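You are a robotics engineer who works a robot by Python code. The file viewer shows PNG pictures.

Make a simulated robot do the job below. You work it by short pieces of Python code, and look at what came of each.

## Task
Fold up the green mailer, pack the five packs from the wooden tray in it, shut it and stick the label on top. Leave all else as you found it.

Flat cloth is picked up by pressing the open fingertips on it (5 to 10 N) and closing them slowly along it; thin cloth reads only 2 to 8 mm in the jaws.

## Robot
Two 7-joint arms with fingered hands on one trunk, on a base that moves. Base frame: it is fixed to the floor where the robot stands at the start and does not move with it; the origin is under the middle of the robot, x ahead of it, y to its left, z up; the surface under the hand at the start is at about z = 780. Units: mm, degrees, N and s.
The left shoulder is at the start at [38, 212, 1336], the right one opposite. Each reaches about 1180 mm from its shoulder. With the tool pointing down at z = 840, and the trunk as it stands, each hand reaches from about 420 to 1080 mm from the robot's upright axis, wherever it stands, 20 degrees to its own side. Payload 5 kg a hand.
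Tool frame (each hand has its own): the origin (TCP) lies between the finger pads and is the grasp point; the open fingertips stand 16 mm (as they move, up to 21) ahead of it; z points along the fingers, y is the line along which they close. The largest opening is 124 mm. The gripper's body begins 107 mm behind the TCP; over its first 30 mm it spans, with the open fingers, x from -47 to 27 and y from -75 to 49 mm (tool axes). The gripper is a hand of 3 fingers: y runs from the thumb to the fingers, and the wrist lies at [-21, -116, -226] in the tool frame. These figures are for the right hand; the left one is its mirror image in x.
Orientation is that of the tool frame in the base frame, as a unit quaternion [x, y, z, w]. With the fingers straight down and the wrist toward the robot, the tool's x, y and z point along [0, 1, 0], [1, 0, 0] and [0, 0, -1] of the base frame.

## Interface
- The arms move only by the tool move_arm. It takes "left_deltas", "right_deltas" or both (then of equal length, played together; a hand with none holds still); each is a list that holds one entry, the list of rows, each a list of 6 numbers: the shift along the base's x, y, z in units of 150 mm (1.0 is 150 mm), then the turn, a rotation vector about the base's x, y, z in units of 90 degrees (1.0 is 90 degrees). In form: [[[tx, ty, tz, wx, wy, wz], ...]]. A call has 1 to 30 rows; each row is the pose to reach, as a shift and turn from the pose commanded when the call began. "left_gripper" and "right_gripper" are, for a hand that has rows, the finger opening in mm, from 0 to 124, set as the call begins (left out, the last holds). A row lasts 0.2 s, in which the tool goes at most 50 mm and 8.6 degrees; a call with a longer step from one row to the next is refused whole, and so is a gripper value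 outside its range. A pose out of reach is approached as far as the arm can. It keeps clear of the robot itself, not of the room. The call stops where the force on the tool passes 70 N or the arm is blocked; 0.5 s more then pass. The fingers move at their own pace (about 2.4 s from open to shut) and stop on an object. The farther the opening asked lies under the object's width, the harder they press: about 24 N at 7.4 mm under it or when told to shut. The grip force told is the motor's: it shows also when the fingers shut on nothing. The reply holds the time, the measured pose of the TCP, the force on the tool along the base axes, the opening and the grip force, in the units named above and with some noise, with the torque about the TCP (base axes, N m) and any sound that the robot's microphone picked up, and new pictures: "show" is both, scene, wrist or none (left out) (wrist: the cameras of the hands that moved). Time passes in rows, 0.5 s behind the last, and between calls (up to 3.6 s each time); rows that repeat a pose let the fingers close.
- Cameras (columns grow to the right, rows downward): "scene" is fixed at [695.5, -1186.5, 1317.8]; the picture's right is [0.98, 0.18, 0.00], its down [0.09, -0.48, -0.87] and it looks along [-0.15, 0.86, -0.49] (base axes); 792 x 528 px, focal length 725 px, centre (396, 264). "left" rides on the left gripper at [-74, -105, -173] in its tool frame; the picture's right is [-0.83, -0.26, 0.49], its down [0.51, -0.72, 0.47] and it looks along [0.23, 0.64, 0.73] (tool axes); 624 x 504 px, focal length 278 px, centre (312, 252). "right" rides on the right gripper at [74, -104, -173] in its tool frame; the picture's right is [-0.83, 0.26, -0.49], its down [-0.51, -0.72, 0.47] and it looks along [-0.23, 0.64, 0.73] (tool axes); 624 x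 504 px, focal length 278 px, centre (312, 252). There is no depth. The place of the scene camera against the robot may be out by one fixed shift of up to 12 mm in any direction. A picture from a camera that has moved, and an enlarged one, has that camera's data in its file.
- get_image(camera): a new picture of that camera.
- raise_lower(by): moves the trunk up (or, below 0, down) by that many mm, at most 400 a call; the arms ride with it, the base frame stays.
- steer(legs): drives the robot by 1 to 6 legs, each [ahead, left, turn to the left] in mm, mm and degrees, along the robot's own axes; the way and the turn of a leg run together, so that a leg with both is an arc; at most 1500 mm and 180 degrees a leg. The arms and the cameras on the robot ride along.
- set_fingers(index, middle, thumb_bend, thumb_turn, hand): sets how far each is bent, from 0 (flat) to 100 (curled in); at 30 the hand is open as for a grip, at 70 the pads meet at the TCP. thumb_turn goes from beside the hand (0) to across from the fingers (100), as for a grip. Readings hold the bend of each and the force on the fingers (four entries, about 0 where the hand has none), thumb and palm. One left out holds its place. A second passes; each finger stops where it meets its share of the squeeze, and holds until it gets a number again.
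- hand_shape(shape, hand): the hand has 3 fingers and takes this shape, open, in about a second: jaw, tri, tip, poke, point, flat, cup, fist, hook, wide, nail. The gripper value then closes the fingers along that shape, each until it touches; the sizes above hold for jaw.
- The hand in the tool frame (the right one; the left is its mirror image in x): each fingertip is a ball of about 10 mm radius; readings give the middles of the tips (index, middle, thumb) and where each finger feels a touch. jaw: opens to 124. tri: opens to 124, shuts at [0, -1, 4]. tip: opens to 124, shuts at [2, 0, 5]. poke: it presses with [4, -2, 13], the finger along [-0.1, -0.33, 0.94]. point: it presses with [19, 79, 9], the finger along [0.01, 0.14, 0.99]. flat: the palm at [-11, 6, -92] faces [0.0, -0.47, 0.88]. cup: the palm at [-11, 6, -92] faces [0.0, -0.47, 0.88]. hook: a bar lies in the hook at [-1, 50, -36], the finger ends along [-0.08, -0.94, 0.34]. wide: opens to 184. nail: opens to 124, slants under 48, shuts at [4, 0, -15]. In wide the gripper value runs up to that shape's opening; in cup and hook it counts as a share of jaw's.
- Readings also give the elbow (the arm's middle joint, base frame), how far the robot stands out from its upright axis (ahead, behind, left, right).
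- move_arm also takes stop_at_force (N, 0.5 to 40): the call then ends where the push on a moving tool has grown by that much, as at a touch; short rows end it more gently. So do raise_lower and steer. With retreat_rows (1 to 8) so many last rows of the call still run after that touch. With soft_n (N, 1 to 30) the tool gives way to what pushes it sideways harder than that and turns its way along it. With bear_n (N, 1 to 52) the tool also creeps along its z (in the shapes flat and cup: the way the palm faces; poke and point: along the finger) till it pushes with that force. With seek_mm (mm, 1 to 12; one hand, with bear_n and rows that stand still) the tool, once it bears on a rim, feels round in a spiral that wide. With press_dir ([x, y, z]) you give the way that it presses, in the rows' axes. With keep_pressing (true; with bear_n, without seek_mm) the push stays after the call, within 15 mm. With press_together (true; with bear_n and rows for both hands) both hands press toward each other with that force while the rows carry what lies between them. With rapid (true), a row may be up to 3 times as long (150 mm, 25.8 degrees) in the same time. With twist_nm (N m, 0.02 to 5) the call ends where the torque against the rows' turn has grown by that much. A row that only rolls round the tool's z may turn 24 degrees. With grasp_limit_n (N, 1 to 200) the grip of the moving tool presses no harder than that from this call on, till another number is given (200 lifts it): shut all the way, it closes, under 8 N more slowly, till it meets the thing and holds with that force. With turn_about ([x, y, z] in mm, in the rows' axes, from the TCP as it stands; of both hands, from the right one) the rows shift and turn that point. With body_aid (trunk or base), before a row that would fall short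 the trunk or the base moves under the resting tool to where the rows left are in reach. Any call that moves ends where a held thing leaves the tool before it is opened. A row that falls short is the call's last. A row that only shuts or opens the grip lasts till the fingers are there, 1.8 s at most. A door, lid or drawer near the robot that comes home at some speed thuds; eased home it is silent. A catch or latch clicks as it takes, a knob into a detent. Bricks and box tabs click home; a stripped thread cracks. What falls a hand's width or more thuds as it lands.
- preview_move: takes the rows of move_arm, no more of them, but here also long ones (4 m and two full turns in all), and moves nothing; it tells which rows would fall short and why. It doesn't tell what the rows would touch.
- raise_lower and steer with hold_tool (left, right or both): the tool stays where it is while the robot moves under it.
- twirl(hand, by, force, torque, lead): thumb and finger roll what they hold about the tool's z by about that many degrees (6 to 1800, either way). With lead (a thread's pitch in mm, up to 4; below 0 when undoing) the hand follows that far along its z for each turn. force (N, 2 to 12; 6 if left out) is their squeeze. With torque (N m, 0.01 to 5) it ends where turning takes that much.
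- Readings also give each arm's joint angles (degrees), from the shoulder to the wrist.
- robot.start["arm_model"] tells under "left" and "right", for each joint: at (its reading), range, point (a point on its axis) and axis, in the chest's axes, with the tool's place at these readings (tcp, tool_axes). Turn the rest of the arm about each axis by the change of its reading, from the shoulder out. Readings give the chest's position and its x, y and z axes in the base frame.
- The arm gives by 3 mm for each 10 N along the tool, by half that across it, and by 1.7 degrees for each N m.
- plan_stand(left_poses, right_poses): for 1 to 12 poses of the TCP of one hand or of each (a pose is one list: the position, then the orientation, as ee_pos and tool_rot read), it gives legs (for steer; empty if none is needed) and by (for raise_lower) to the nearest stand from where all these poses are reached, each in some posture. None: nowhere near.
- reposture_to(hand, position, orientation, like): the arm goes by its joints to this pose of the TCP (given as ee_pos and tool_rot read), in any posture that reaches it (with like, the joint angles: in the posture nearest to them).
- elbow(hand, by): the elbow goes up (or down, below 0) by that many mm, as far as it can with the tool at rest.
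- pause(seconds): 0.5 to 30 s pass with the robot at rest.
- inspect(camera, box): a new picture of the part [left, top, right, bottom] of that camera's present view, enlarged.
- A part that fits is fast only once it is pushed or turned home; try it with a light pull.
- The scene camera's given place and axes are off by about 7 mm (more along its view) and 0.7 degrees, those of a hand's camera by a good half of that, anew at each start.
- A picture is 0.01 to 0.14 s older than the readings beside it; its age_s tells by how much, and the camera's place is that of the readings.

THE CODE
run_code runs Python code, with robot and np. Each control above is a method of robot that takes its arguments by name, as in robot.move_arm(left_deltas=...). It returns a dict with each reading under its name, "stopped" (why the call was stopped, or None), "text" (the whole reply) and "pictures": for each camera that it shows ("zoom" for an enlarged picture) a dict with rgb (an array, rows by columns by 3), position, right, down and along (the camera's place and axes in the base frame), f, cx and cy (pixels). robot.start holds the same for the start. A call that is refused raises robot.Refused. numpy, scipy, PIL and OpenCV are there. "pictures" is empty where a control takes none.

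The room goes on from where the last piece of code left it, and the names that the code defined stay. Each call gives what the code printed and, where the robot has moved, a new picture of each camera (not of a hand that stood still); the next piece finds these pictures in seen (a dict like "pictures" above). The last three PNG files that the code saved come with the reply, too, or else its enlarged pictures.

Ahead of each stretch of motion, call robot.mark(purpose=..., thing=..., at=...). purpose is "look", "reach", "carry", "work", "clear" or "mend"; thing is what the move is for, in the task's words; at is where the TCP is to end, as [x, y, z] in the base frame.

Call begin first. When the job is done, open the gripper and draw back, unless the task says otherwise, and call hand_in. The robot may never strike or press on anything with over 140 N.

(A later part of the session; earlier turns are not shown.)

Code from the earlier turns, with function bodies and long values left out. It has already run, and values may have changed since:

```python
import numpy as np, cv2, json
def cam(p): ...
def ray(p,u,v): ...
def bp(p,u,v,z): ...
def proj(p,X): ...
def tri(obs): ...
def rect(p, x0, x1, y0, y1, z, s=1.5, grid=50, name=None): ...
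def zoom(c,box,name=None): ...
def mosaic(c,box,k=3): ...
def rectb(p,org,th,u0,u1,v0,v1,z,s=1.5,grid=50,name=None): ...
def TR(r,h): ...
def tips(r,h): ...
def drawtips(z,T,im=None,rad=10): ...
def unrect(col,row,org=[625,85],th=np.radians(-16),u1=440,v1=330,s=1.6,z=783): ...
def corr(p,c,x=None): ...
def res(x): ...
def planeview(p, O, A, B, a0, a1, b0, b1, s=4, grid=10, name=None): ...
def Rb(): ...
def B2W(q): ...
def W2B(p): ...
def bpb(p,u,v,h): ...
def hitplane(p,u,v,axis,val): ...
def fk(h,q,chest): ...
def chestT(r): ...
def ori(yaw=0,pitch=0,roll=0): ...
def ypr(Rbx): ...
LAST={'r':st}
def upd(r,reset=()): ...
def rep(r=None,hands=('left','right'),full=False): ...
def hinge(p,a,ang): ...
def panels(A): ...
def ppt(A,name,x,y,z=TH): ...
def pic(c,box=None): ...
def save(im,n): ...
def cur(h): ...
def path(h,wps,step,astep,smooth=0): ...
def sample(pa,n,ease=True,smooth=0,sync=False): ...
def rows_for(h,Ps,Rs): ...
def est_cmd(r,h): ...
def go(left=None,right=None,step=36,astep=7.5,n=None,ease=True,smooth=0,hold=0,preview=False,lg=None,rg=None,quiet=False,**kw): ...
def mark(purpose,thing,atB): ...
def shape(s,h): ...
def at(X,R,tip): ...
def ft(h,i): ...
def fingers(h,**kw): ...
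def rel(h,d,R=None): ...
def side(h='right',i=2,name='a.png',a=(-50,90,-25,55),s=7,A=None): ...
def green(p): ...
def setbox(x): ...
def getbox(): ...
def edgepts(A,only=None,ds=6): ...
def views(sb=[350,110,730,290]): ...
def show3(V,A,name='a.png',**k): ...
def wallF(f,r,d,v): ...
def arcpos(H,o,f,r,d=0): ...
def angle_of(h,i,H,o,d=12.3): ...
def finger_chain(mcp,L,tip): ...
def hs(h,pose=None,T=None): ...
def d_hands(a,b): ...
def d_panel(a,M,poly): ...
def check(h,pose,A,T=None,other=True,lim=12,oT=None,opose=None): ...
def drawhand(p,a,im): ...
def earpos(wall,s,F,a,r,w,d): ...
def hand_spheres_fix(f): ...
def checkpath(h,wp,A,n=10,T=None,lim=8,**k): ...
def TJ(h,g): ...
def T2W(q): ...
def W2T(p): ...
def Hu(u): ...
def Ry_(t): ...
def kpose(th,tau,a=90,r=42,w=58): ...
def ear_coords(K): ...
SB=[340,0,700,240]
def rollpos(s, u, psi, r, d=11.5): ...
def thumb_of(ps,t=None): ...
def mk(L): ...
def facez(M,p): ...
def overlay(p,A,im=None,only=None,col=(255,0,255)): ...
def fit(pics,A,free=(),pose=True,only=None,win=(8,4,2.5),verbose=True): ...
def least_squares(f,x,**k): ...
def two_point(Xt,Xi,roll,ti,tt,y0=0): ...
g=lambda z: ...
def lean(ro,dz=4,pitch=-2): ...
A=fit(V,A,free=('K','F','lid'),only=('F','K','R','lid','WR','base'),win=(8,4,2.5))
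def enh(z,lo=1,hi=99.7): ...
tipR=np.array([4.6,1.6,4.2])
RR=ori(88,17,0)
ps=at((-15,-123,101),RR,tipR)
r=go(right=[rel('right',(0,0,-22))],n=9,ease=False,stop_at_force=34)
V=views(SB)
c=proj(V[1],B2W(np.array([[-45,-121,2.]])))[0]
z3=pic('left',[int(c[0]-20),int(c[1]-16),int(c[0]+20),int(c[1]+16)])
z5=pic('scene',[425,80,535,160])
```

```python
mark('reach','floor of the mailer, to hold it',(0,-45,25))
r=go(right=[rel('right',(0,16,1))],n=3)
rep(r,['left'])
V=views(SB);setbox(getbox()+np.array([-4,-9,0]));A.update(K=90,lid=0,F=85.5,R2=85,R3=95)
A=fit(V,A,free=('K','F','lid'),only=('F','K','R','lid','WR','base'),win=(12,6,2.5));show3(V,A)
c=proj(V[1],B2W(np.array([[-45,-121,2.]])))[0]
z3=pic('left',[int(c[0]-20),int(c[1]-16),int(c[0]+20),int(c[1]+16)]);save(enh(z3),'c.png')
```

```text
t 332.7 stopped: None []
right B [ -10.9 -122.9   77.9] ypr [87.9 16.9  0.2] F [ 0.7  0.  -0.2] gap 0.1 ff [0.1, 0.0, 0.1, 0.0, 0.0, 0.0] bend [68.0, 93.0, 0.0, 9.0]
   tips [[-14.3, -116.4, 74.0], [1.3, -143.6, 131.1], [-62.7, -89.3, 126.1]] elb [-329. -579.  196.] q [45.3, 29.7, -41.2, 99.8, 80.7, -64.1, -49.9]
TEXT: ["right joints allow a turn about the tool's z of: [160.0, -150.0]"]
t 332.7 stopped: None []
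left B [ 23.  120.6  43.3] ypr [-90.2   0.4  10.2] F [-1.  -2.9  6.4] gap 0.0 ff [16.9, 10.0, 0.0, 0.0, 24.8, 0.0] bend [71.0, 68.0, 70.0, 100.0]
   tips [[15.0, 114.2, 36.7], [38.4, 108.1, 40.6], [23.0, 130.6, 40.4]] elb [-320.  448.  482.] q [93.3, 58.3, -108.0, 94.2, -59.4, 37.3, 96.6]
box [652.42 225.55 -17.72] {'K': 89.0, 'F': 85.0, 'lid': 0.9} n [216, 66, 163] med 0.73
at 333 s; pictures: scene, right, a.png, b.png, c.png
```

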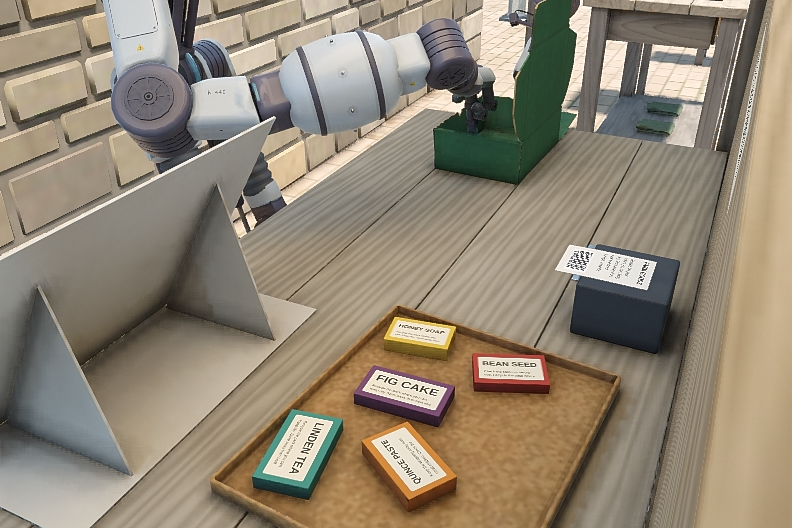

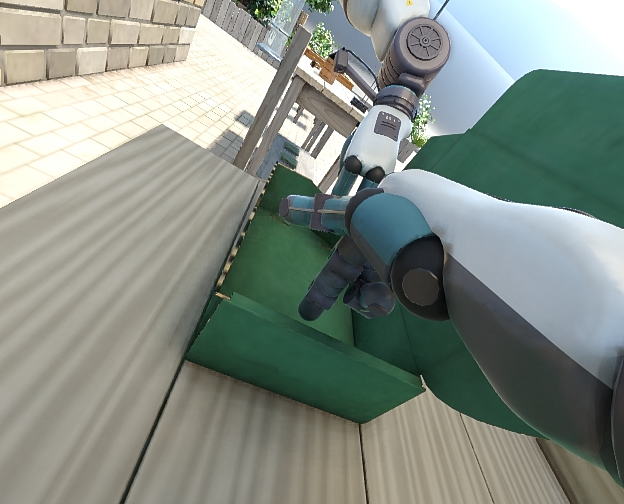

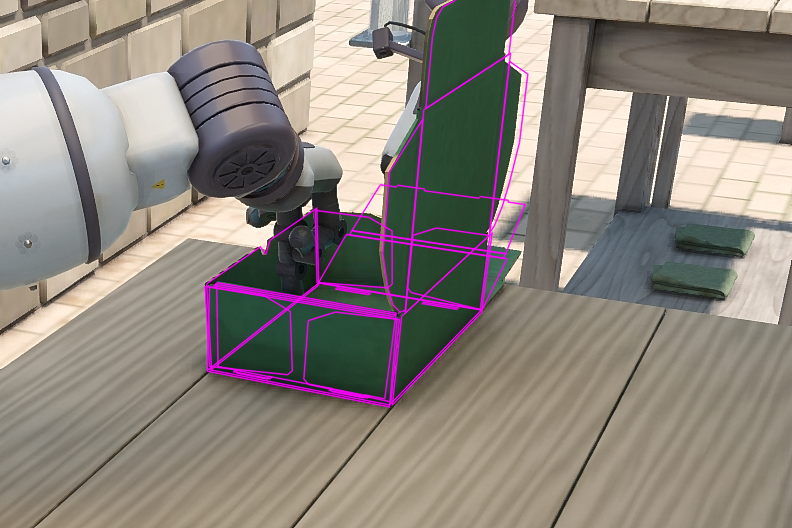

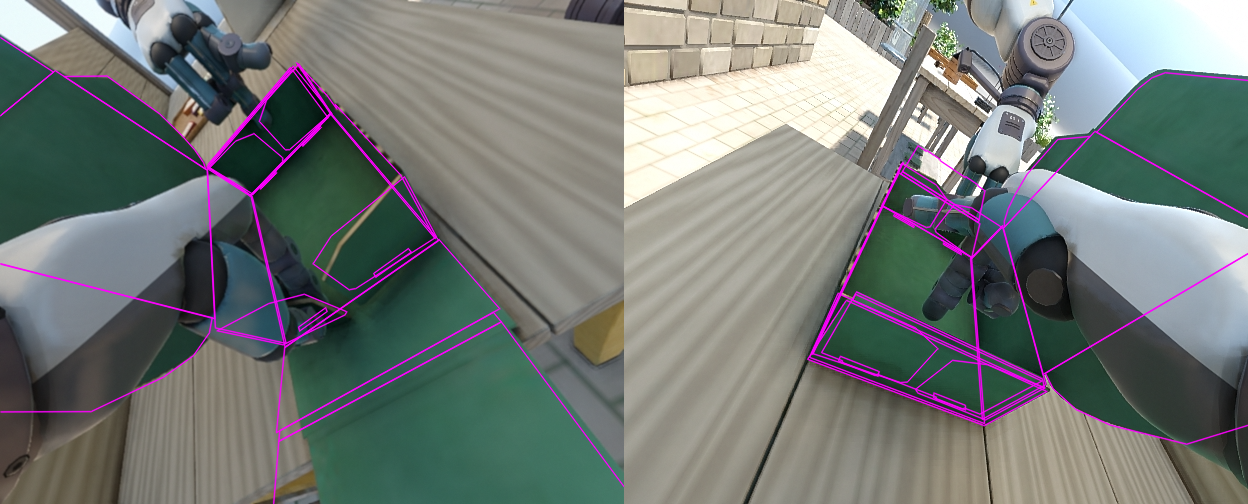

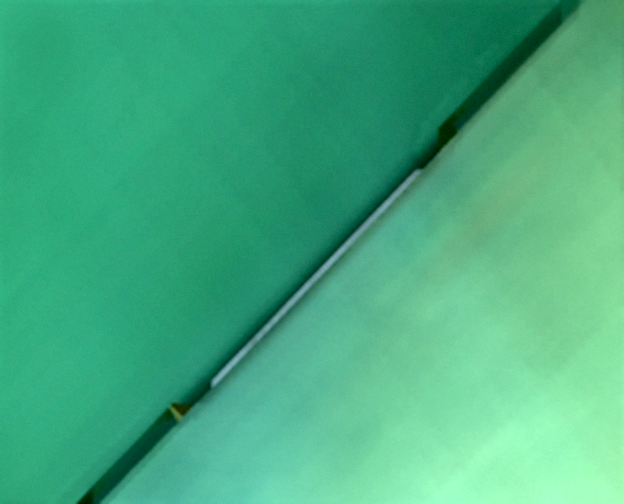

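```python
rep()
print(LAST['r']['right_fingertips'])
z2=pic('right',[200,270,340,383]);save(overlay(z2,A,im=enh(z2),only=('R2',)),'a.png')
```

```text
t 332.7 stopped: None []
left B [ 23.2 138.3  43.3] ypr [-91.5   0.4  10.2] F [-1.1 -2.9  6.4] gap 0.0 ff [16.9, 10.0, 0.0, 0.0, 24.8, 0.0] bend [71.0, 68.0, 70.0, 100.0]
   tips [[15.1, 132.0, 36.7], [38.3, 125.5, 40.6], [23.5, 148.2, 40.4]] elb [-312.  473.  482.] q [93.3, 58.3, -108.0, 94.2, -59.4, 37.3, 96.6]
right B [ -16.3 -104.4   77.9] ypr [86.6 16.9  0.2] F [ 0.7  0.  -0.2] gap 0.1 ff [0.1, 0.0, 0.1, 0.0, 0.0, 0.0] bend [68.0, 93.0, 0.0, 9.0]
   tips [[-19.7, -97.8, 74.0], [-4.6, -125.4, 131.1], [-67.4, -69.5, 126.1]] elb [-345. -553.  196.] q [45.3, 29.7, -41.2, 99.8, 80.7, -64.1, -49.9]
[[3.7, 4.9, 5.6], [-12.7, -3.9, -56.9], [53.2, 44.4, -36.7]]
at 333 s; pictures: a.png
```

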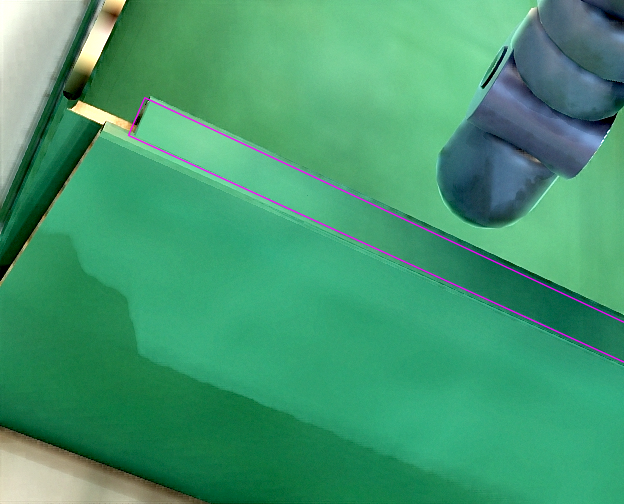

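```python
mark('work','top of the right side wall',(-12,-131,90))
tr=ft('right',0);RR=ori(88,17,0)
r=go(right=[at((-17,-103,97),RR,tr),at((-15,-125,98),RR,tr)],n=4,smooth=1)
tr=ft('right',0);dv=-124.8-W2B(tips(r,'right'))[0][1];print(tr,dv)
r=go(right=[rel('right',(0,dv,-4)),rel('right',(0,dv,-22))],n=9,ease=False,stop_at_force=28)
print([l for l in r['text'].split('\n') if ('touch' in l or 'sound' in l or 'click' in l)])
V=views(SB);c=proj(V[1],B2W(np.array([[-45,-121,2.]])))[0]
z3=pic('left',[int(c[0]-20),int(c[1]-16),int(c[0]+20),int(c[1]+16)]);save(enh(z3),'c.png')
```

```text
t 334.0 stopped: None []
right B [ -11.5 -129.5   97.8] ypr [87.9 17.2  0.1] F [-0.  -0.3 -0.2] gap 0.1 ff [0.0, 0.1, 0.0, 0.0, 0.1, 0.1] bend [65.0, 93.0, 0.0, 10.0]
   tips [[-14.4, -119.2, 95.1], [0.5, -150.5, 151.0], [-62.3, -95.9, 145.4]] elb [-344. -572.  206.] q [46.2, 31.8, -39.7, 100.4, 84.0, -66.5, -51.5]
TEXT: ["right joints allow a turn about the tool's z of: [160.0, -150.0]"]
[3.2 8.9 5.6] -5.552934181763348
t 336.5 stopped: stopped in row 9 (right hand): the force on the tool changed by as much as was asked; the commanded pose now lies on the row's line, as far along as the tool got []
right B [ -11.1 -132.2   94.1] ypr [88.  17.7 -0.2] F [0.3 4.7 6. ] gap 0.1 ff [7.6, 0.0, 0.1, 0.1, 0.1, 0.0] bend [70.0, 93.0, 0.0, 9.0]
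   tips [[-15.0, -127.1, 90.1], [0.7, -153.6, 147.2], [-62.7, -98.9, 142.2]] elb [-348. -573.  204.] q [45.6, 31.9, -39.1, 99.7, 84.9, -66.1, -53.1]
TEXT: ["right joints allow a turn about the tool's z of: [170.0, -150.0]", "stopped in row 9 (right hand): the force on the tool changed by as much as was asked; the commanded pose now lies on the row's line, as far along as the tool got"]
['left_touch: [[-8.1, -1.0, 5.2], [17.2, 3.9, 4.6], [-2.2, -3.1, 2.0]]', 'right_touch: [[-0.6, 6.7, 14.0], -, -]']
at 337 s; pictures: scene, right, c.png
```

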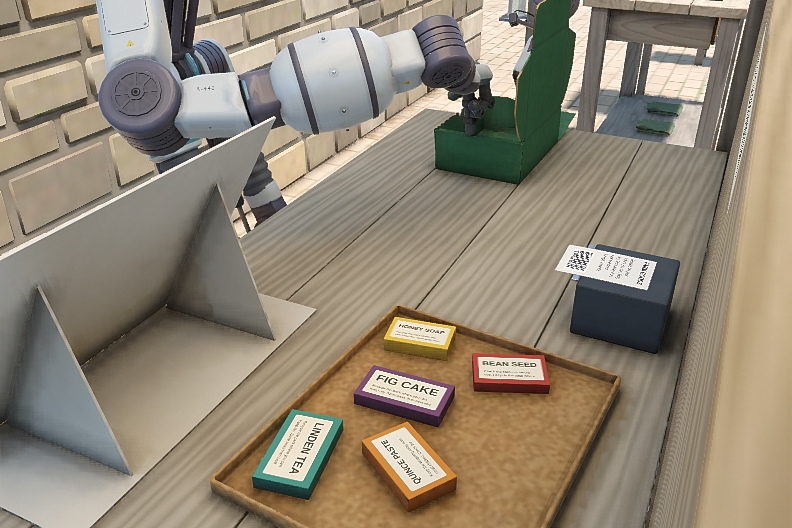

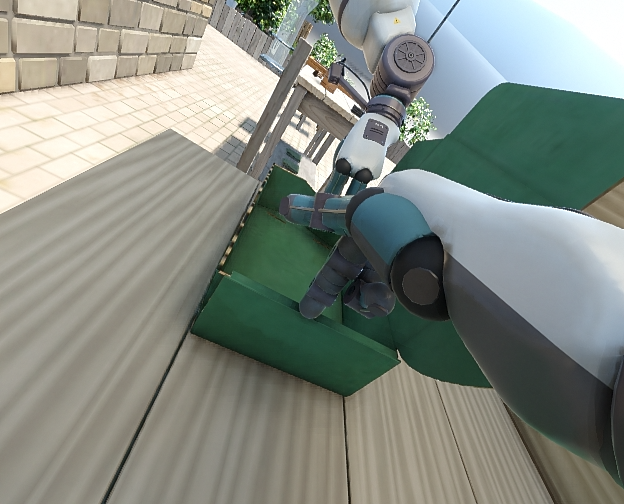

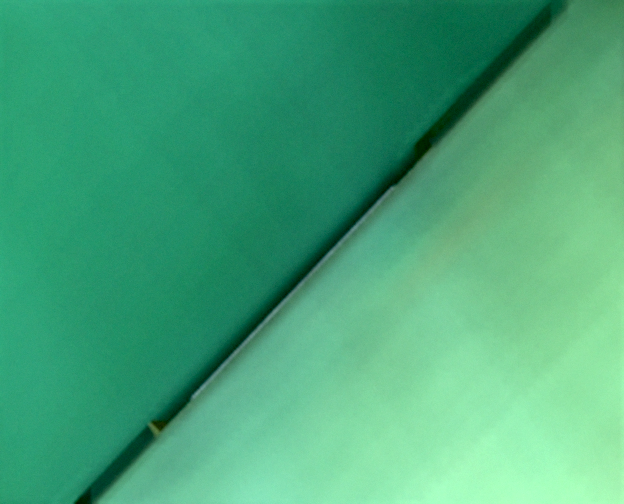

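```python
A.update(R2=90,R3=90)
V=views(SB);A=fit(V,A,free=('K','F','lid'),only=('F','K','R','lid','WR','base'),win=(8,4,2.5))
mark('reach','floor of the mailer, to hold it',(8,-42,18))
tr=np.array([4.4,2.5,4.5]);RR=ori(88,17,-3)
wp=[at((-12,-118,102),RR,tr),at((0,-70,98),RR,tr),at((5,-42,60),RR,tr),at((5,-40,19),RR,tr)]
checkpath('right',wp,A,n=8,lim=8)
```

```text
box [652.52 227.04 -16.67] {'K': 88.4, 'F': 85.9, 'lid': 3.7} n [217, 80, 164] med 0.73
7 [  9. -44.  23.] [('base', 6.1, 'index3')]
at 337 s; pictures: 536_zoom.png
```

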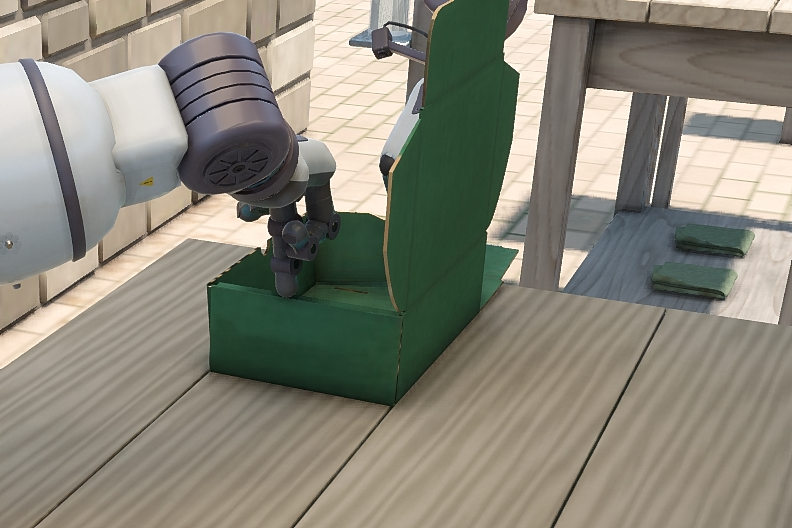

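```python
r=go(right=wp,smooth=1,quiet=True)
r=go(right=[rel('right',(0,0,-5))],n=3,hold=3,bear_n=16,keep_pressing=True,press_dir=[0,0,-1])
print(r['right_fingertips']);rep(r,['left'])
mark('work','left ears of the mailer',(-30,118,47))
r=go(left=[((26,116,46),ori(-90,0,10))],n=4)
V=views(SB);show3(V,A)
```

```text
TEXT: ["right joints allow a turn about the tool's z of: [180.0, -150.0]"]
!! off target right [ 0.1 -1.2 -6.5]
t 339.9 stopped: None []
right B [  9.  -45.8  15.7] ypr [87.8 17.  -2.6] F [-0.3 -0.1 15.4] gap 0.1 ff [14.5, 0.0, 0.1, 0.1, 0.0, 0.0] bend [70.0, 93.0, 0.0, 9.0]
   tips [[4.9, -40.8, 11.8], [18.4, -66.6, 69.5], [-43.2, -10.4, 62.4]] elb [-338. -491.  177.] q [46.1, 22.1, -44.6, 89.2, 77.6, -60.3, -57.7]
TEXT: ["right joints allow a turn about the tool's z of: [180.0, -150.0]"]
[[4.5, 3.5, 4.9], [-12.7, -3.9, -56.9], [51.9, 45.6, -37.3]]
t 339.9 stopped: None []
left B [ 26.3 136.5  42.3] ypr [-92.7   0.5  10.3] F [-0.5 -2.9  4.9] gap 0.0 ff [18.8, 7.8, 0.0, 0.0, 24.7, 0.0] bend [71.0, 70.0, 70.0, 100.0]
   tips [[20.3, 130.7, 37.2], [41.2, 125.8, 41.0], [27.8, 145.7, 39.3]] elb [-304.  475.  483.] q [93.2, 58.1, -108.0, 94.1, -59.4, 37.3, 96.6]
t 341.2 stopped: None []
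left B [ 26.5 115.1  46.3] ypr [-90.1   0.4  10. ] F [2.5 1.1 0. ] gap 0.0 ff [17.5, 3.1, 0.0, 0.0, 21.5, 0.0] bend [70.0, 71.0, 70.0, 100.0]
   tips [[21.5, 108.0, 40.4], [41.6, 108.4, 45.8], [24.8, 126.2, 42.5]] elb [-296.  474.  487.] q [94.7, 57.1, -109.7, 96.1, -62.5, 34.3, 103.2]
TEXT: ["left joints allow a turn about the tool's z of: [250.0, -20.0]"]
at 341 s; pictures: scene, right, left, a.png, b.png
```

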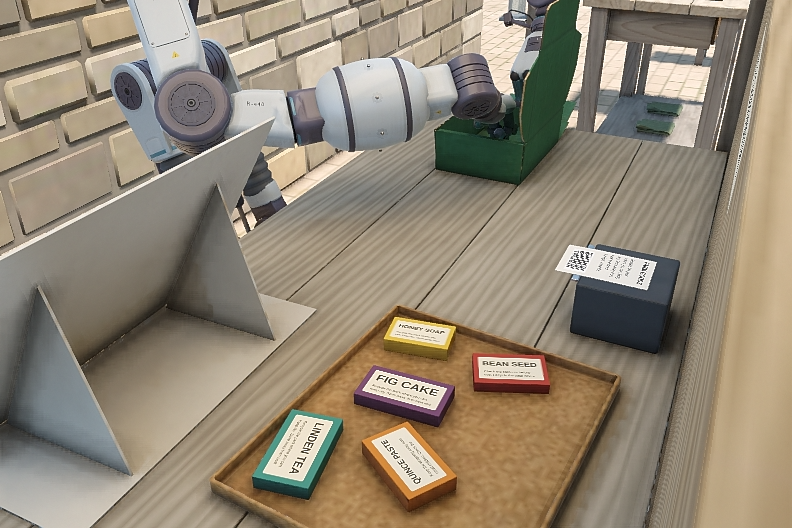

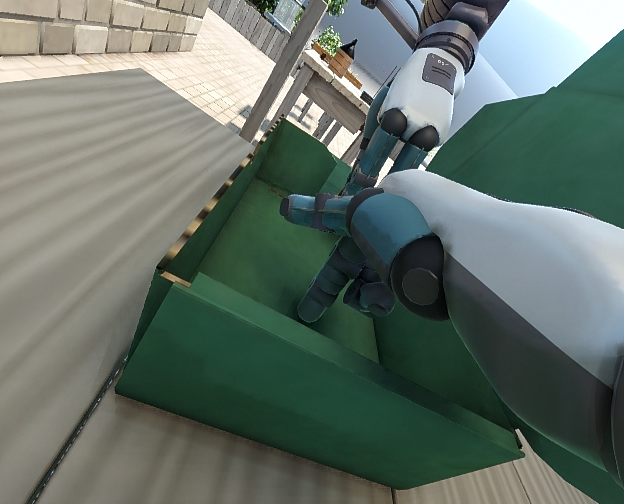

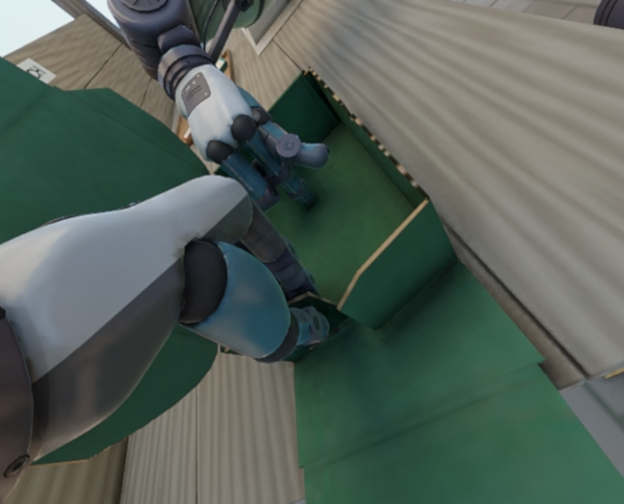

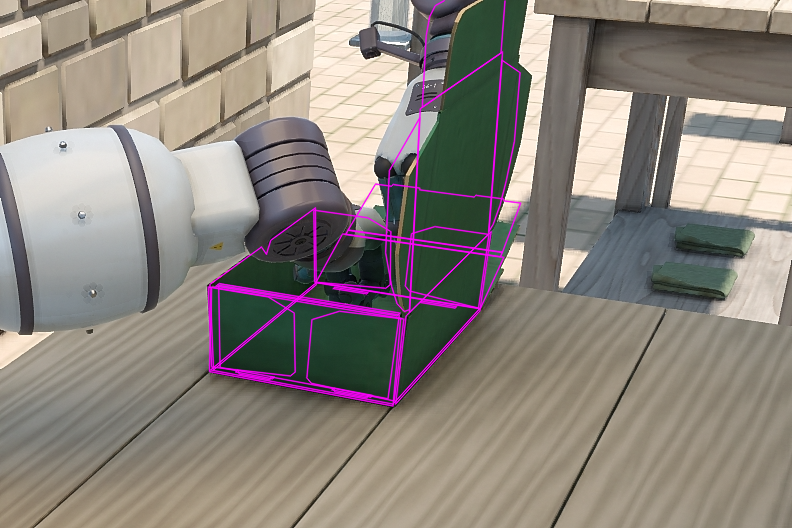

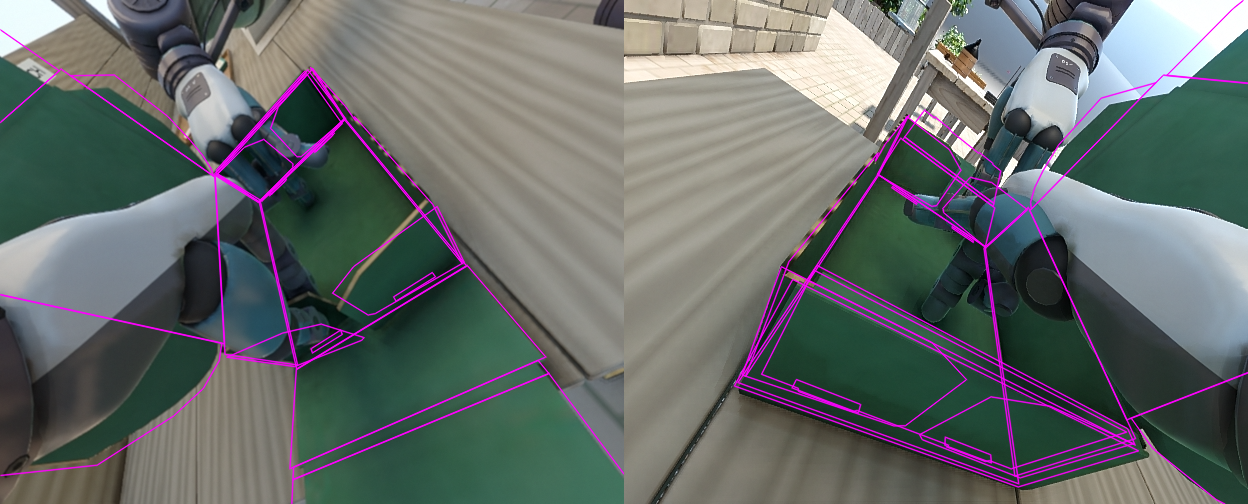

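```python
A.update(K=85,lid=0,F=85)
A=fit(V,A,free=('K','F','lid','L'),only=('F','K','R','lid','WR','base','L','L3'),win=(10,5,2.5))
z3=pic('left',[300,180,480,345]);z2=pic('right',[250,105,380,210])
A['FL']=82
save(overlay(z3,A,im=g(z3),only=('FL','L','F')),'a.png');save(overlay(z2,A,im=g(z2),only=('FL','L','F')),'b.png')
```

```text
box [652.68 224.07 -16.64] {'K': 83.5, 'F': 85.8, 'lid': 6.0, 'L': 13.7} n [238, 77, 142] med 0.75
at 341 s; pictures: a.png, b.png
```

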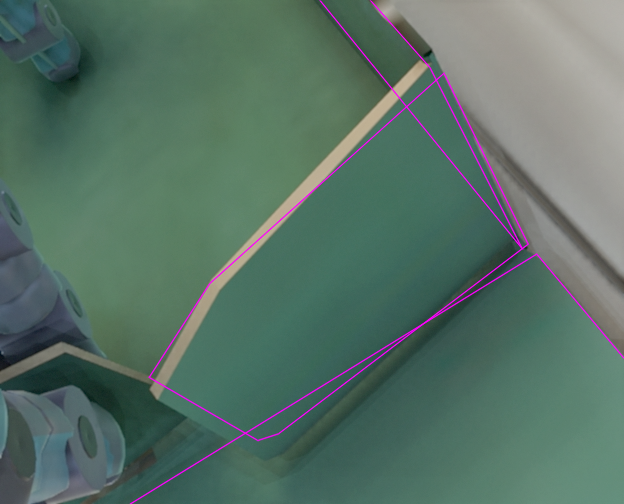

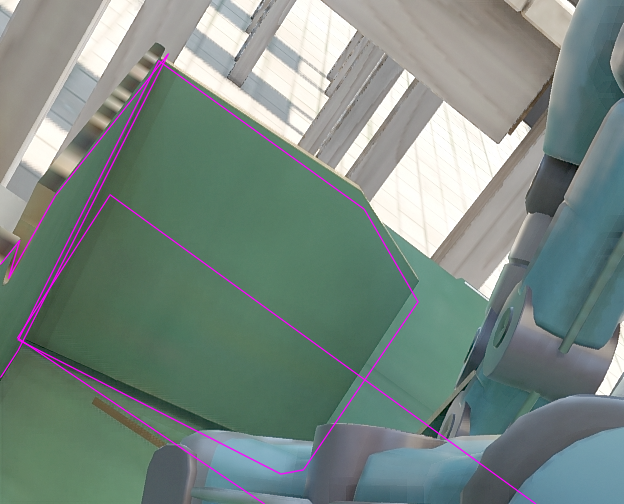

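```python
from scipy.optimize import brentq
G=57;TG=TJ('left',G);tf=np.array([0,G/2+9.5,5.])
def wallA(L,psi): 
    a=dict(A);a.update(L=L,L2=min(psi*0.62,90),L3=psi-min(psi*0.62,90));return a
def contact(L,psi,pitch,r3,roll=5,u=-4,pen=1.0,T=TG):
    a=wallA(L,psi);P=panels(a);M,poly=P['L3'];R=ori(-90,pitch,roll);t=np.array([0,T[0][1],5.])
    def pose(d):
        X=(M@np.array([u,213.8+r3,1.2-d,1]))[:3];return at(X,R,t)
    def f(d):
        S,N=hs('left',pose(d),T);m=np.array([n.startswith(('index','middle')) for n in N])
        return d_panel((S[m],[n for n,k in zip(N,m) if k]),M,poly)[0]+pen
    d=brentq(f,10,60) if f(10)<0 else 10
    return pose(d),d,a
plan=[(14,0,52,58),(28,0,46,58),(42,0,40,58),(58,0,34,58),(75,0,28,58),(89,0,24,58),(89,25,20,58),(89,50,15,58),(89,75,10,57),(89,100,5,56),(89,125,1,55)]
WP=[]
for L,psi,p,r3 in plan:
    ps,d,a=contact(L,psi,p,r3);WP.append(ps)
    print(L,psi,p,'d',round(d,1),'tcp',np.round(ps[0]),'tip',np.round(ps[0]+ps[1]@tf),'thumb',np.round(ps[0]+ps[1]@np.array(TG[2])),[c for c in check('left',ps,a,T=TG,lim=10) if c[0] not in('table',)])
print('table end v',np.round(W2B(T2W(np.array([0,287.5,0.])))))
```

```text
14 0 52 d 44.3 tcp [ -4. 306. -34.] tip [ -4. 278.  -7.] thumb [ -4. 327. -66.] [('L3', -1.0, 'middle2')]
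28 0 46 d 37.1 tcp [ -4. 303.  11.] tip [ -4. 273.  35.] thumb [ -4. 327. -18.] [('L3', -1.0, 'middle2')]
42 0 40 d 32.1 tcp [ -4. 289.  52.] tip [ -4. 257.  73.] thumb [ -4. 316.  25.] [('L3', -1.0, 'middle2')]
58 0 34 d 27.3 tcp [ -4. 262.  90.] tip [ -4. 228. 108.] thumb [ -4. 292.  67.] [('L3', -1.0, 'index2')]
75 0 28 d 23.2 tcp [ -4. 225. 119.] tip [ -4. 189. 133.] thumb [ -4. 257.  99.] [('L3', -1.0, 'index2')]
89 0 24 d 20.2 tcp [ -4. 189. 132.] tip [ -4. 152. 143.] thumb [ -4. 222. 114.] [('L3', -1.0, 'index2')]
89 25 20 d 12.6 tcp [ -4. 154. 135.] tip [ -4. 117. 144.] thumb [ -4. 189. 119.] [('L3', -1.0, 'index2')]
89 50 15 d 10.9 tcp [ -4. 129. 126.] tip [ -4.  91. 131.] thumb [ -4. 164. 113.] [('L3', -1.0, 'index3')]
89 75 10 d 10.9 tcp [ -4. 112. 108.] tip [ -4.  74. 110.] thumb [ -4. 149.  99.] [('L3', -1.0, 'index3')]
89 100 5 d 10.9 tcp [ -4. 106.  86.] tip [-4. 68. 84.] thumb [ -4. 143.  79.] [('FL', 4.8, 'thumb3'), ('L', 1.1, 'thumb3'), ('L2', 1.7, 'thumb3'), ('L3', -1.0, 'index3')]
89 125 1 d 10.8 tcp [ -4. 110.  63.] tip [-4. 72. 59.] thumb [ -4. 148.  59.] [('FL', 0.8, 'thumb3'), ('KL', 8.2, 'thumb3'), ('L', 4.2, 'thumb2'), ('L2', 5.0, 'thumb2'), ('L3', -1.0, 'index3'), ('hand', 49.6, 'index2', 'thumb3')]
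table end v [ 16. 216.   0.]
at 341 s; pictures: none, as the robot has not moved
```

```python
plan=[(14,0,46,66),(28,0,42,65),(42,0,38,64),(58,0,33,62),(75,0,28,60),(89,0,24,58),(89,25,20,58),(89,50,15,58),(89,75,10,57),(89,100,7,55)]
WP=[];AS=[]
for L,psi,p,r3 in plan:
    ps,d,a=contact(L,psi,p,r3);WP.append(ps);AS.append(a)
    print(L,psi,p,'d',round(d,1),'tcp',np.round(ps[0]),'tip',np.round(ps[0]+ps[1]@tf),[c for c in check('left',ps,a,T=TG,lim=10) if c[0] not in('table',)])
p1=WP[0][0]+[0,8,-6]
app=[((22,122,100),ori(-90,2,10)),((5,230,110),ori(-90,18,8)),((-4,335,45),ori(-90,38,5)),(p1+[0,20,18],WP[0][1]),(p1,WP[0][1])]
A['L']=14;A['L2']=0;A['L3']=0;A['KL']=81
checkpath('left',app,A,n=16,T=TG,lim=8)
r=go(left=app+WP[:6],preview=True)
```

```text
14 0 46 d 42.0 tcp [ -4. 315. -27.] tip [ -4. 286.  -3.] [('L3', -1.0, 'middle2')]
28 0 42 d 34.7 tcp [ -4. 309.  19.] tip [ -4. 278.  41.] [('L3', -1.0, 'middle2')]
42 0 38 d 30.2 tcp [ -4. 293.  59.] tip [ -4. 260.  78.] [('L3', -1.0, 'index2')]
58 0 33 d 26.5 tcp [ -4. 264.  95.] tip [ -4. 229. 111.] [('L3', -1.0, 'middle2')]
75 0 28 d 23.1 tcp [ -4. 225. 121.] tip [ -4. 189. 135.] [('L3', -1.0, 'index2')]
89 0 24 d 20.2 tcp [ -4. 189. 132.] tip [ -4. 152. 143.] [('L3', -1.0, 'index2')]
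89 25 20 d 12.6 tcp [ -4. 154. 135.] tip [ -4. 117. 144.] [('L3', -1.0, 'index2')]
89 50 15 d 10.9 tcp [ -4. 129. 126.] tip [ -4.  91. 131.] [('L3', -1.0, 'index3')]
89 75 10 d 10.9 tcp [ -4. 112. 108.] tip [ -4.  74. 110.] [('L3', -1.0, 'index3')]
89 100 7 d 10.9 tcp [ -4. 107.  85.] tip [-4. 69. 84.] [('FL', 3.2, 'thumb3'), ('KL', 9.3, 'thumb3'), ('L', 1.9, 'thumb3'), ('L2', 2.7, 'thumb3'), ('L3', -1.0, 'index3')]
12 [ -4. 337.  28.] [('table', -9.4, 'thumb3')]
13 [ -4. 341.   5.] [('table', -34.0, 'thumb3')]
14 [ -4. 341. -17.] [('table', -57.3, 'thumb3')]
15 [ -4. 323. -33.] [('table', -73.0, 'thumb3')]
18 rows: every row is in reach
left fingertips at the last pose, as now bent (base frame): [[695.0, 398.0, 913.0], [715.0, 394.0, 917.0], [703.0, 414.0, 908.0]]
at 341 s; pictures: scene
```

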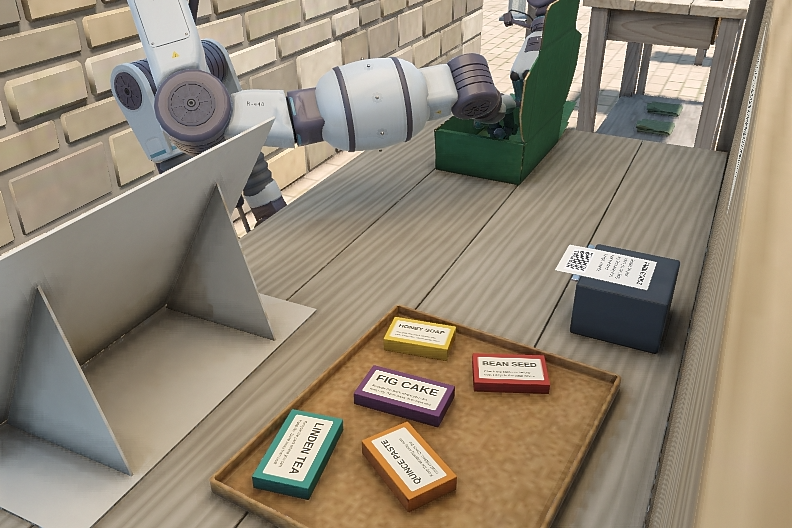

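```python
plan=[(14,0,46,73),(28,0,42,71),(44,0,38,68),(58,0,33,64),(75,0,28,60),(89,0,24,58),(89,25,20,58),(89,50,15,58),(89,75,10,57),(89,100,7,55)]
WP=[contact(*x)[0] for x in plan];print([np.round(w[0]).tolist() for w in WP])
p1=WP[0][0]+[0,7,-5]
mark('reach','left side wall of the mailer',p1)
r=go(left=[rel('left',(0,6,4))],n=2,hold=1,lg=G,quiet=True)
app=[((22,126,100),ori(-90,2,10)),((5,230,110),ori(-90,18,8)),((-4,335,50),ori(-90,38,5)),(p1+[0,16,18],WP[0][1]),(p1,WP[0][1])]
r=go(left=app,smooth=1)
mark('work','left side wall of the mailer',WP[5][0])
r=go(left=WP[:3],n=7,smooth=1)
rep(r,['right'])
V=views(SB);A['L']=44;A=fit(V,A,free=('K','F','lid','L'),only=('F','K','R','lid','WR','base','L','L3'),win=(10,5,2.5));show3(V,A)
z2=pic('right',[140,235,260,332]);save(enh(z2),'c.png')
```

```text
[[-4.0, 320.0, -18.0], [-4.0, 312.0, 26.0], [-4.0, 291.0, 68.0], [-4.0, 265.0, 97.0], [-4.0, 225.0, 121.0], [-4.0, 189.0, 132.0], [-4.0, 154.0, 135.0], [-4.0, 129.0, 126.0], [-4.0, 112.0, 108.0], [-4.0, 107.0, 85.0]]
TEXT: ["left joints allow a turn about the tool's z of: [250.0, -20.0]"]
t 345.9 stopped: None []
left B [ -3.8 324.8 -21.3] ypr [-90.   46.6   5.3] F [ 0.3 -0.6 -0.1] gap 55.4 ff [0.0, 0.1, 0.0, 0.1, 0.1, 0.1] bend [52.0, 52.0, 55.0, 100.0]
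   tips [[-11.2, 294.2, 3.2], [12.2, 296.2, 3.9], [-3.8, 348.7, -52.4]] elb [-320.  421.  323.] q [63.5, 47.5, -86.7, 32.1, -3.9, 97.7, 45.6]
TEXT: ["left joints allow a turn about the tool's z of: [230.0, -130.0]"]
t 347.8 stopped: None []
left B [ -4.3 290.8  69.6] ypr [-89.8  38.4   5.1] F [ 0.4  0.7 -0.9] gap 56.4 ff [0.1, 0.5, 0.0, 0.1, 0.0, 0.0] bend [52.0, 51.0, 52.0, 100.0]
   tips [[-11.5, 257.0, 89.5], [11.9, 258.9, 90.5], [-3.4, 319.1, 43.4]] elb [-371.  504.  421.] q [71.9, 63.3, -89.3, 65.0, -9.9, 76.2, 54.5]
TEXT: ["left joints allow a turn about the tool's z of: [250.0, -110.0]"]
t 347.8 stopped: None []
right B [  7.9 -43.3  16.7] ypr [87.9 17.1 -2.4] F [-0.8  2.4 17.8] gap 0.1 ff [17.5, 0.1, 0.0, 0.0, 0.1, 0.0] bend [72.0, 93.0, 0.0, 10.0]
   tips [[3.2, -42.1, 14.2], [17.4, -64.3, 70.4], [-44.3, -9.0, 61.4]] elb [-341. -486.  177.] q [46.0, 21.9, -44.7, 88.9, 77.7, -60.2, -57.8]
box [651.92 223.75 -16.23] {'K': 79.2, 'F': 85.4, 'lid': 11.4, 'L': 44.1} n [248, 58, 167] med 0.65
at 348 s; pictures: scene, left, a.png, b.png, c.png
```

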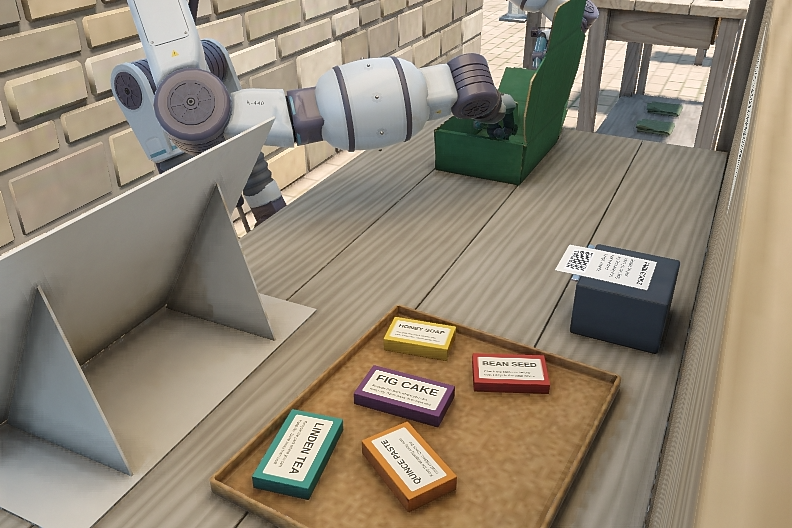

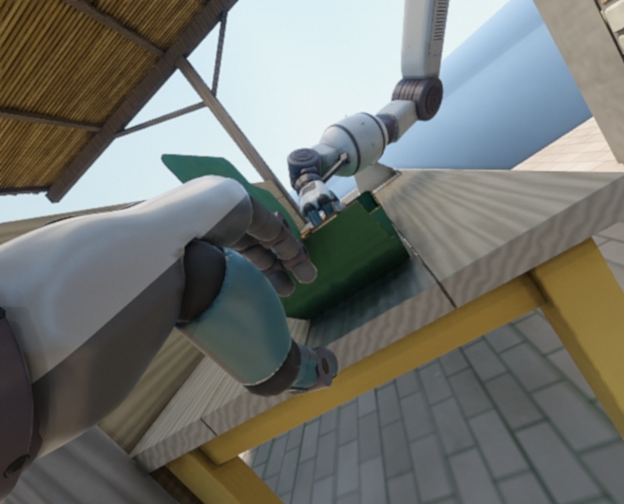

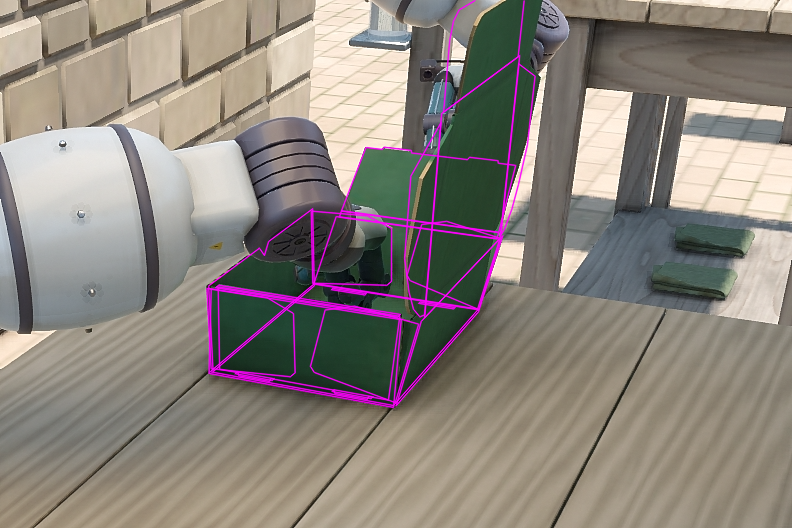

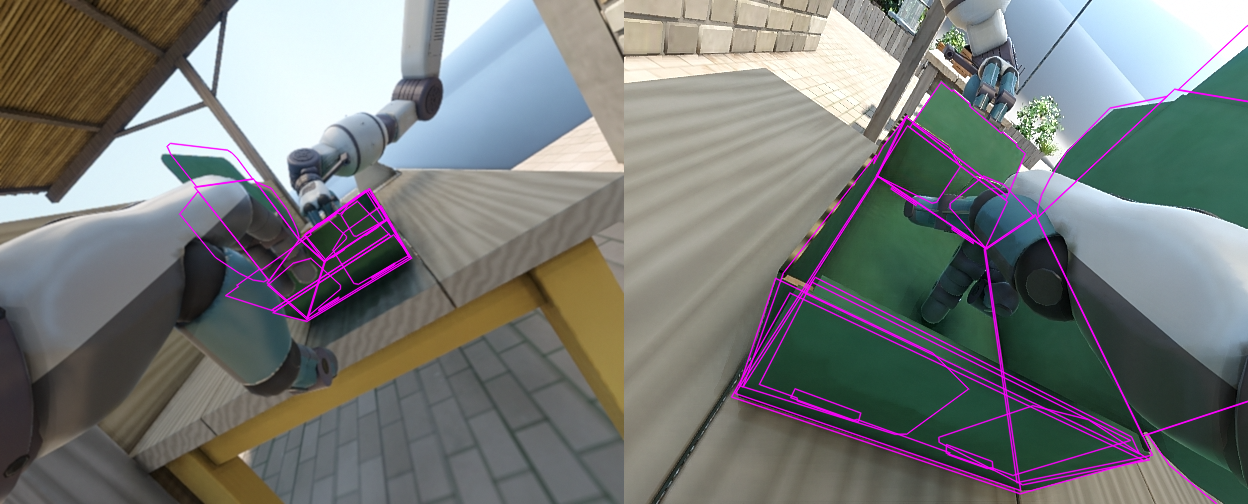

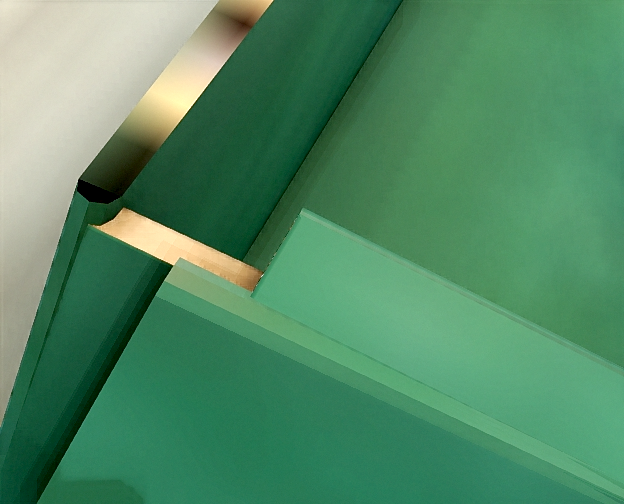

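```python
A.update(K=84,lid=0)
r=go(left=WP[3:6],n=7,smooth=1,stop_at_force=12) if False else go(left=WP[3:7],n=9,smooth=1)
rep(r,['right'])
V=views(SB);A.update(L=86,L2=15,L3=10);A=fit(V,A,free=('K','F','lid','L','L2'),only=('F','K','R','lid','WR','WL','T','base','L','L3'),win=(14,6,2.5));show3(V,A)
```

```text
t 350.1 stopped: None []
left B [ -4.9 151.5 138.2] ypr [-90.1  20.8   5.2] F [0.8 1.2 0.2] gap 57.4 ff [0.0, 1.3, 0.1, 0.0, 0.0, 0.0] bend [52.0, 52.0, 52.0, 100.0]
   tips [[-12.2, 113.3, 146.9], [11.8, 115.0, 148.8], [-3.8, 186.5, 121.8]] elb [-367.  522.  485.] q [87.7, 67.3, -96.6, 95.6, -33.5, 47.7, 81.8]
TEXT: ["left joints allow a turn about the tool's z of: [320.0, -60.0]"]
t 350.1 stopped: None []
right B [  8.3 -42.6  16.7] ypr [87.5 17.1 -2.6] F [-1.6  2.  17.8] gap 0.1 ff [17.6, 0.0, 0.0, 0.1, 0.1, 0.0] bend [72.0, 93.0, 0.0, 9.0]
   tips [[3.8, -42.7, 13.5], [17.6, -63.6, 70.4], [-44.3, -7.6, 62.3]] elb [-343. -483.  178.] q [46.1, 22.0, -44.7, 89.1, 77.5, -60.3, -57.6]
box [651.12 223.9  -15.64] {'K': 84.1, 'F': 86.2, 'lid': 0.4, 'L': 87.9, 'L2': 12.6} n [281, 96, 131] med 0.64
at 350 s; pictures: scene, left, a.png, b.png
```

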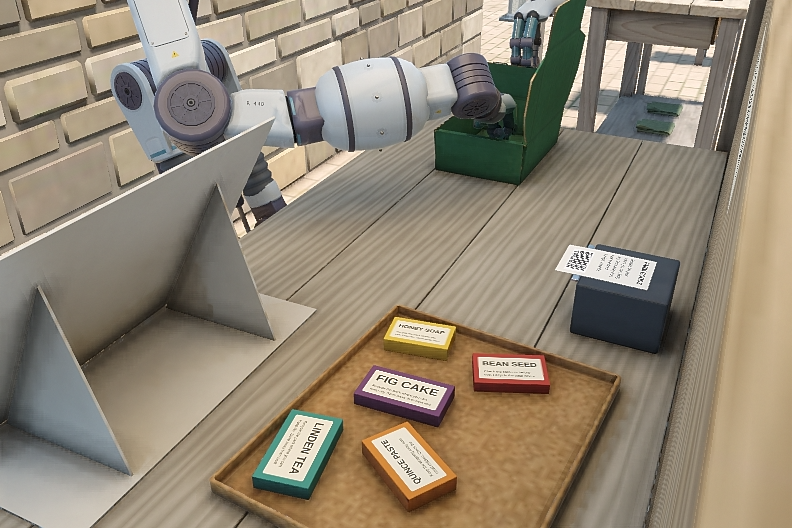

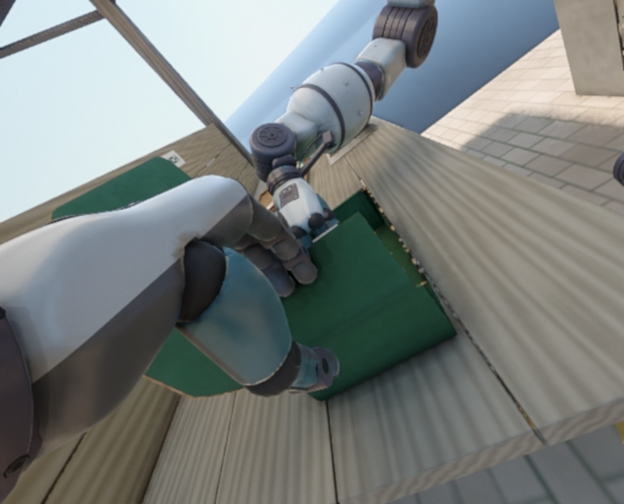

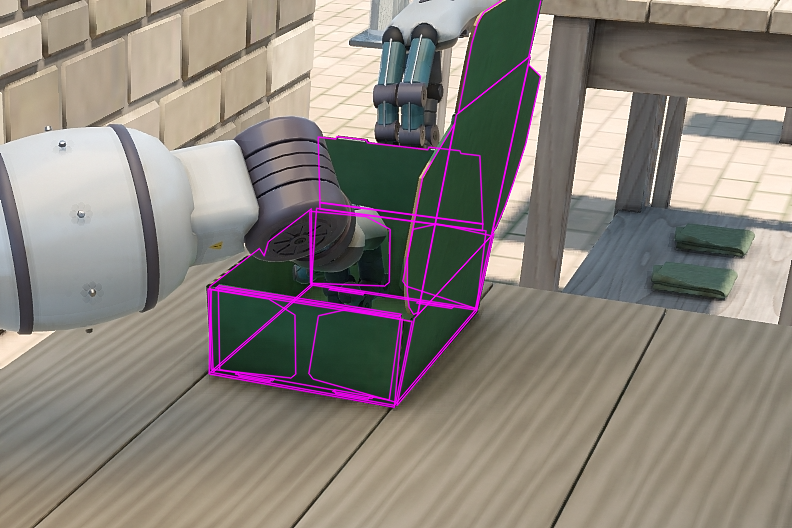

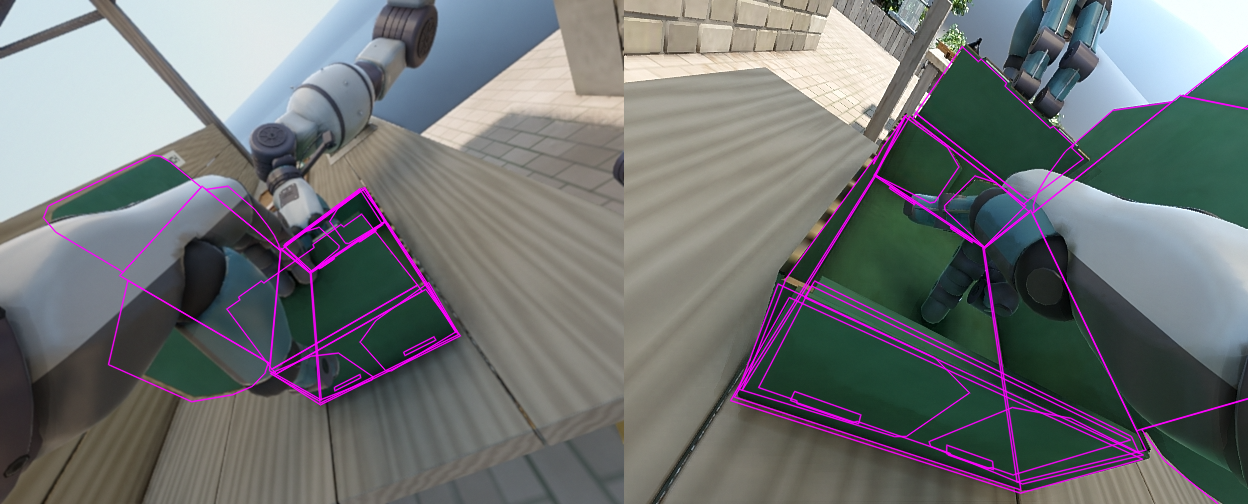

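```python
mark('work','left side wall of the mailer',(-4,125,21))
r=go(left=WP[7:10]+[((-4,106,64),ori(-90,2,3))],n=9,smooth=1)
rep(r,['right'])
V=views(SB);A.update(L=88,L2=75,L3=50);A=fit(V,A,free=('K','F','lid','L','L3'),only=('F','K','R','lid','WR','WL','T','base','L','L3'),win=(10,5,2.5));show3(V,A)
```

```text
t 352.4 stopped: None []
left B [ -4.9 102.7  66.6] ypr [-90.    2.8   3.2] F [-0.5 -1.2  2.6] gap 56.7 ff [0.1, 1.9, 0.1, 0.0, 0.0, 0.0] bend [51.0, 52.0, 51.0, 100.0]
   tips [[-13.6, 65.3, 63.1], [11.1, 65.3, 64.1], [-4.0, 141.0, 61.8]] elb [-290.  484.  496.] q [97.0, 58.1, -111.1, 98.9, -57.9, 37.5, 106.5]
TEXT: ["left joints allow a turn about the tool's z of: [320.0, -20.0]"]
t 352.4 stopped: None []
right B [  9.3 -43.   16.4] ypr [86.9 17.1 -2.6] F [-0.3  1.8 16.3] gap 0.1 ff [16.3, 0.0, 0.0, 0.0, 0.0, 0.0] bend [72.0, 93.0, 0.0, 10.0]
   tips [[4.3, -41.6, 14.0], [18.3, -64.1, 70.1], [-42.9, -7.4, 62.0]] elb [-346. -481.  178.] q [46.2, 22.0, -44.6, 89.2, 77.5, -60.3, -57.6]
box [651.25 223.67 -15.71] {'K': 84.5, 'F': 86.2, 'lid': 0.2, 'L': 86.6, 'L3': 48.9} n [279, 106, 162] med 0.77
at 352 s; pictures: scene, left, a.png, b.png
```

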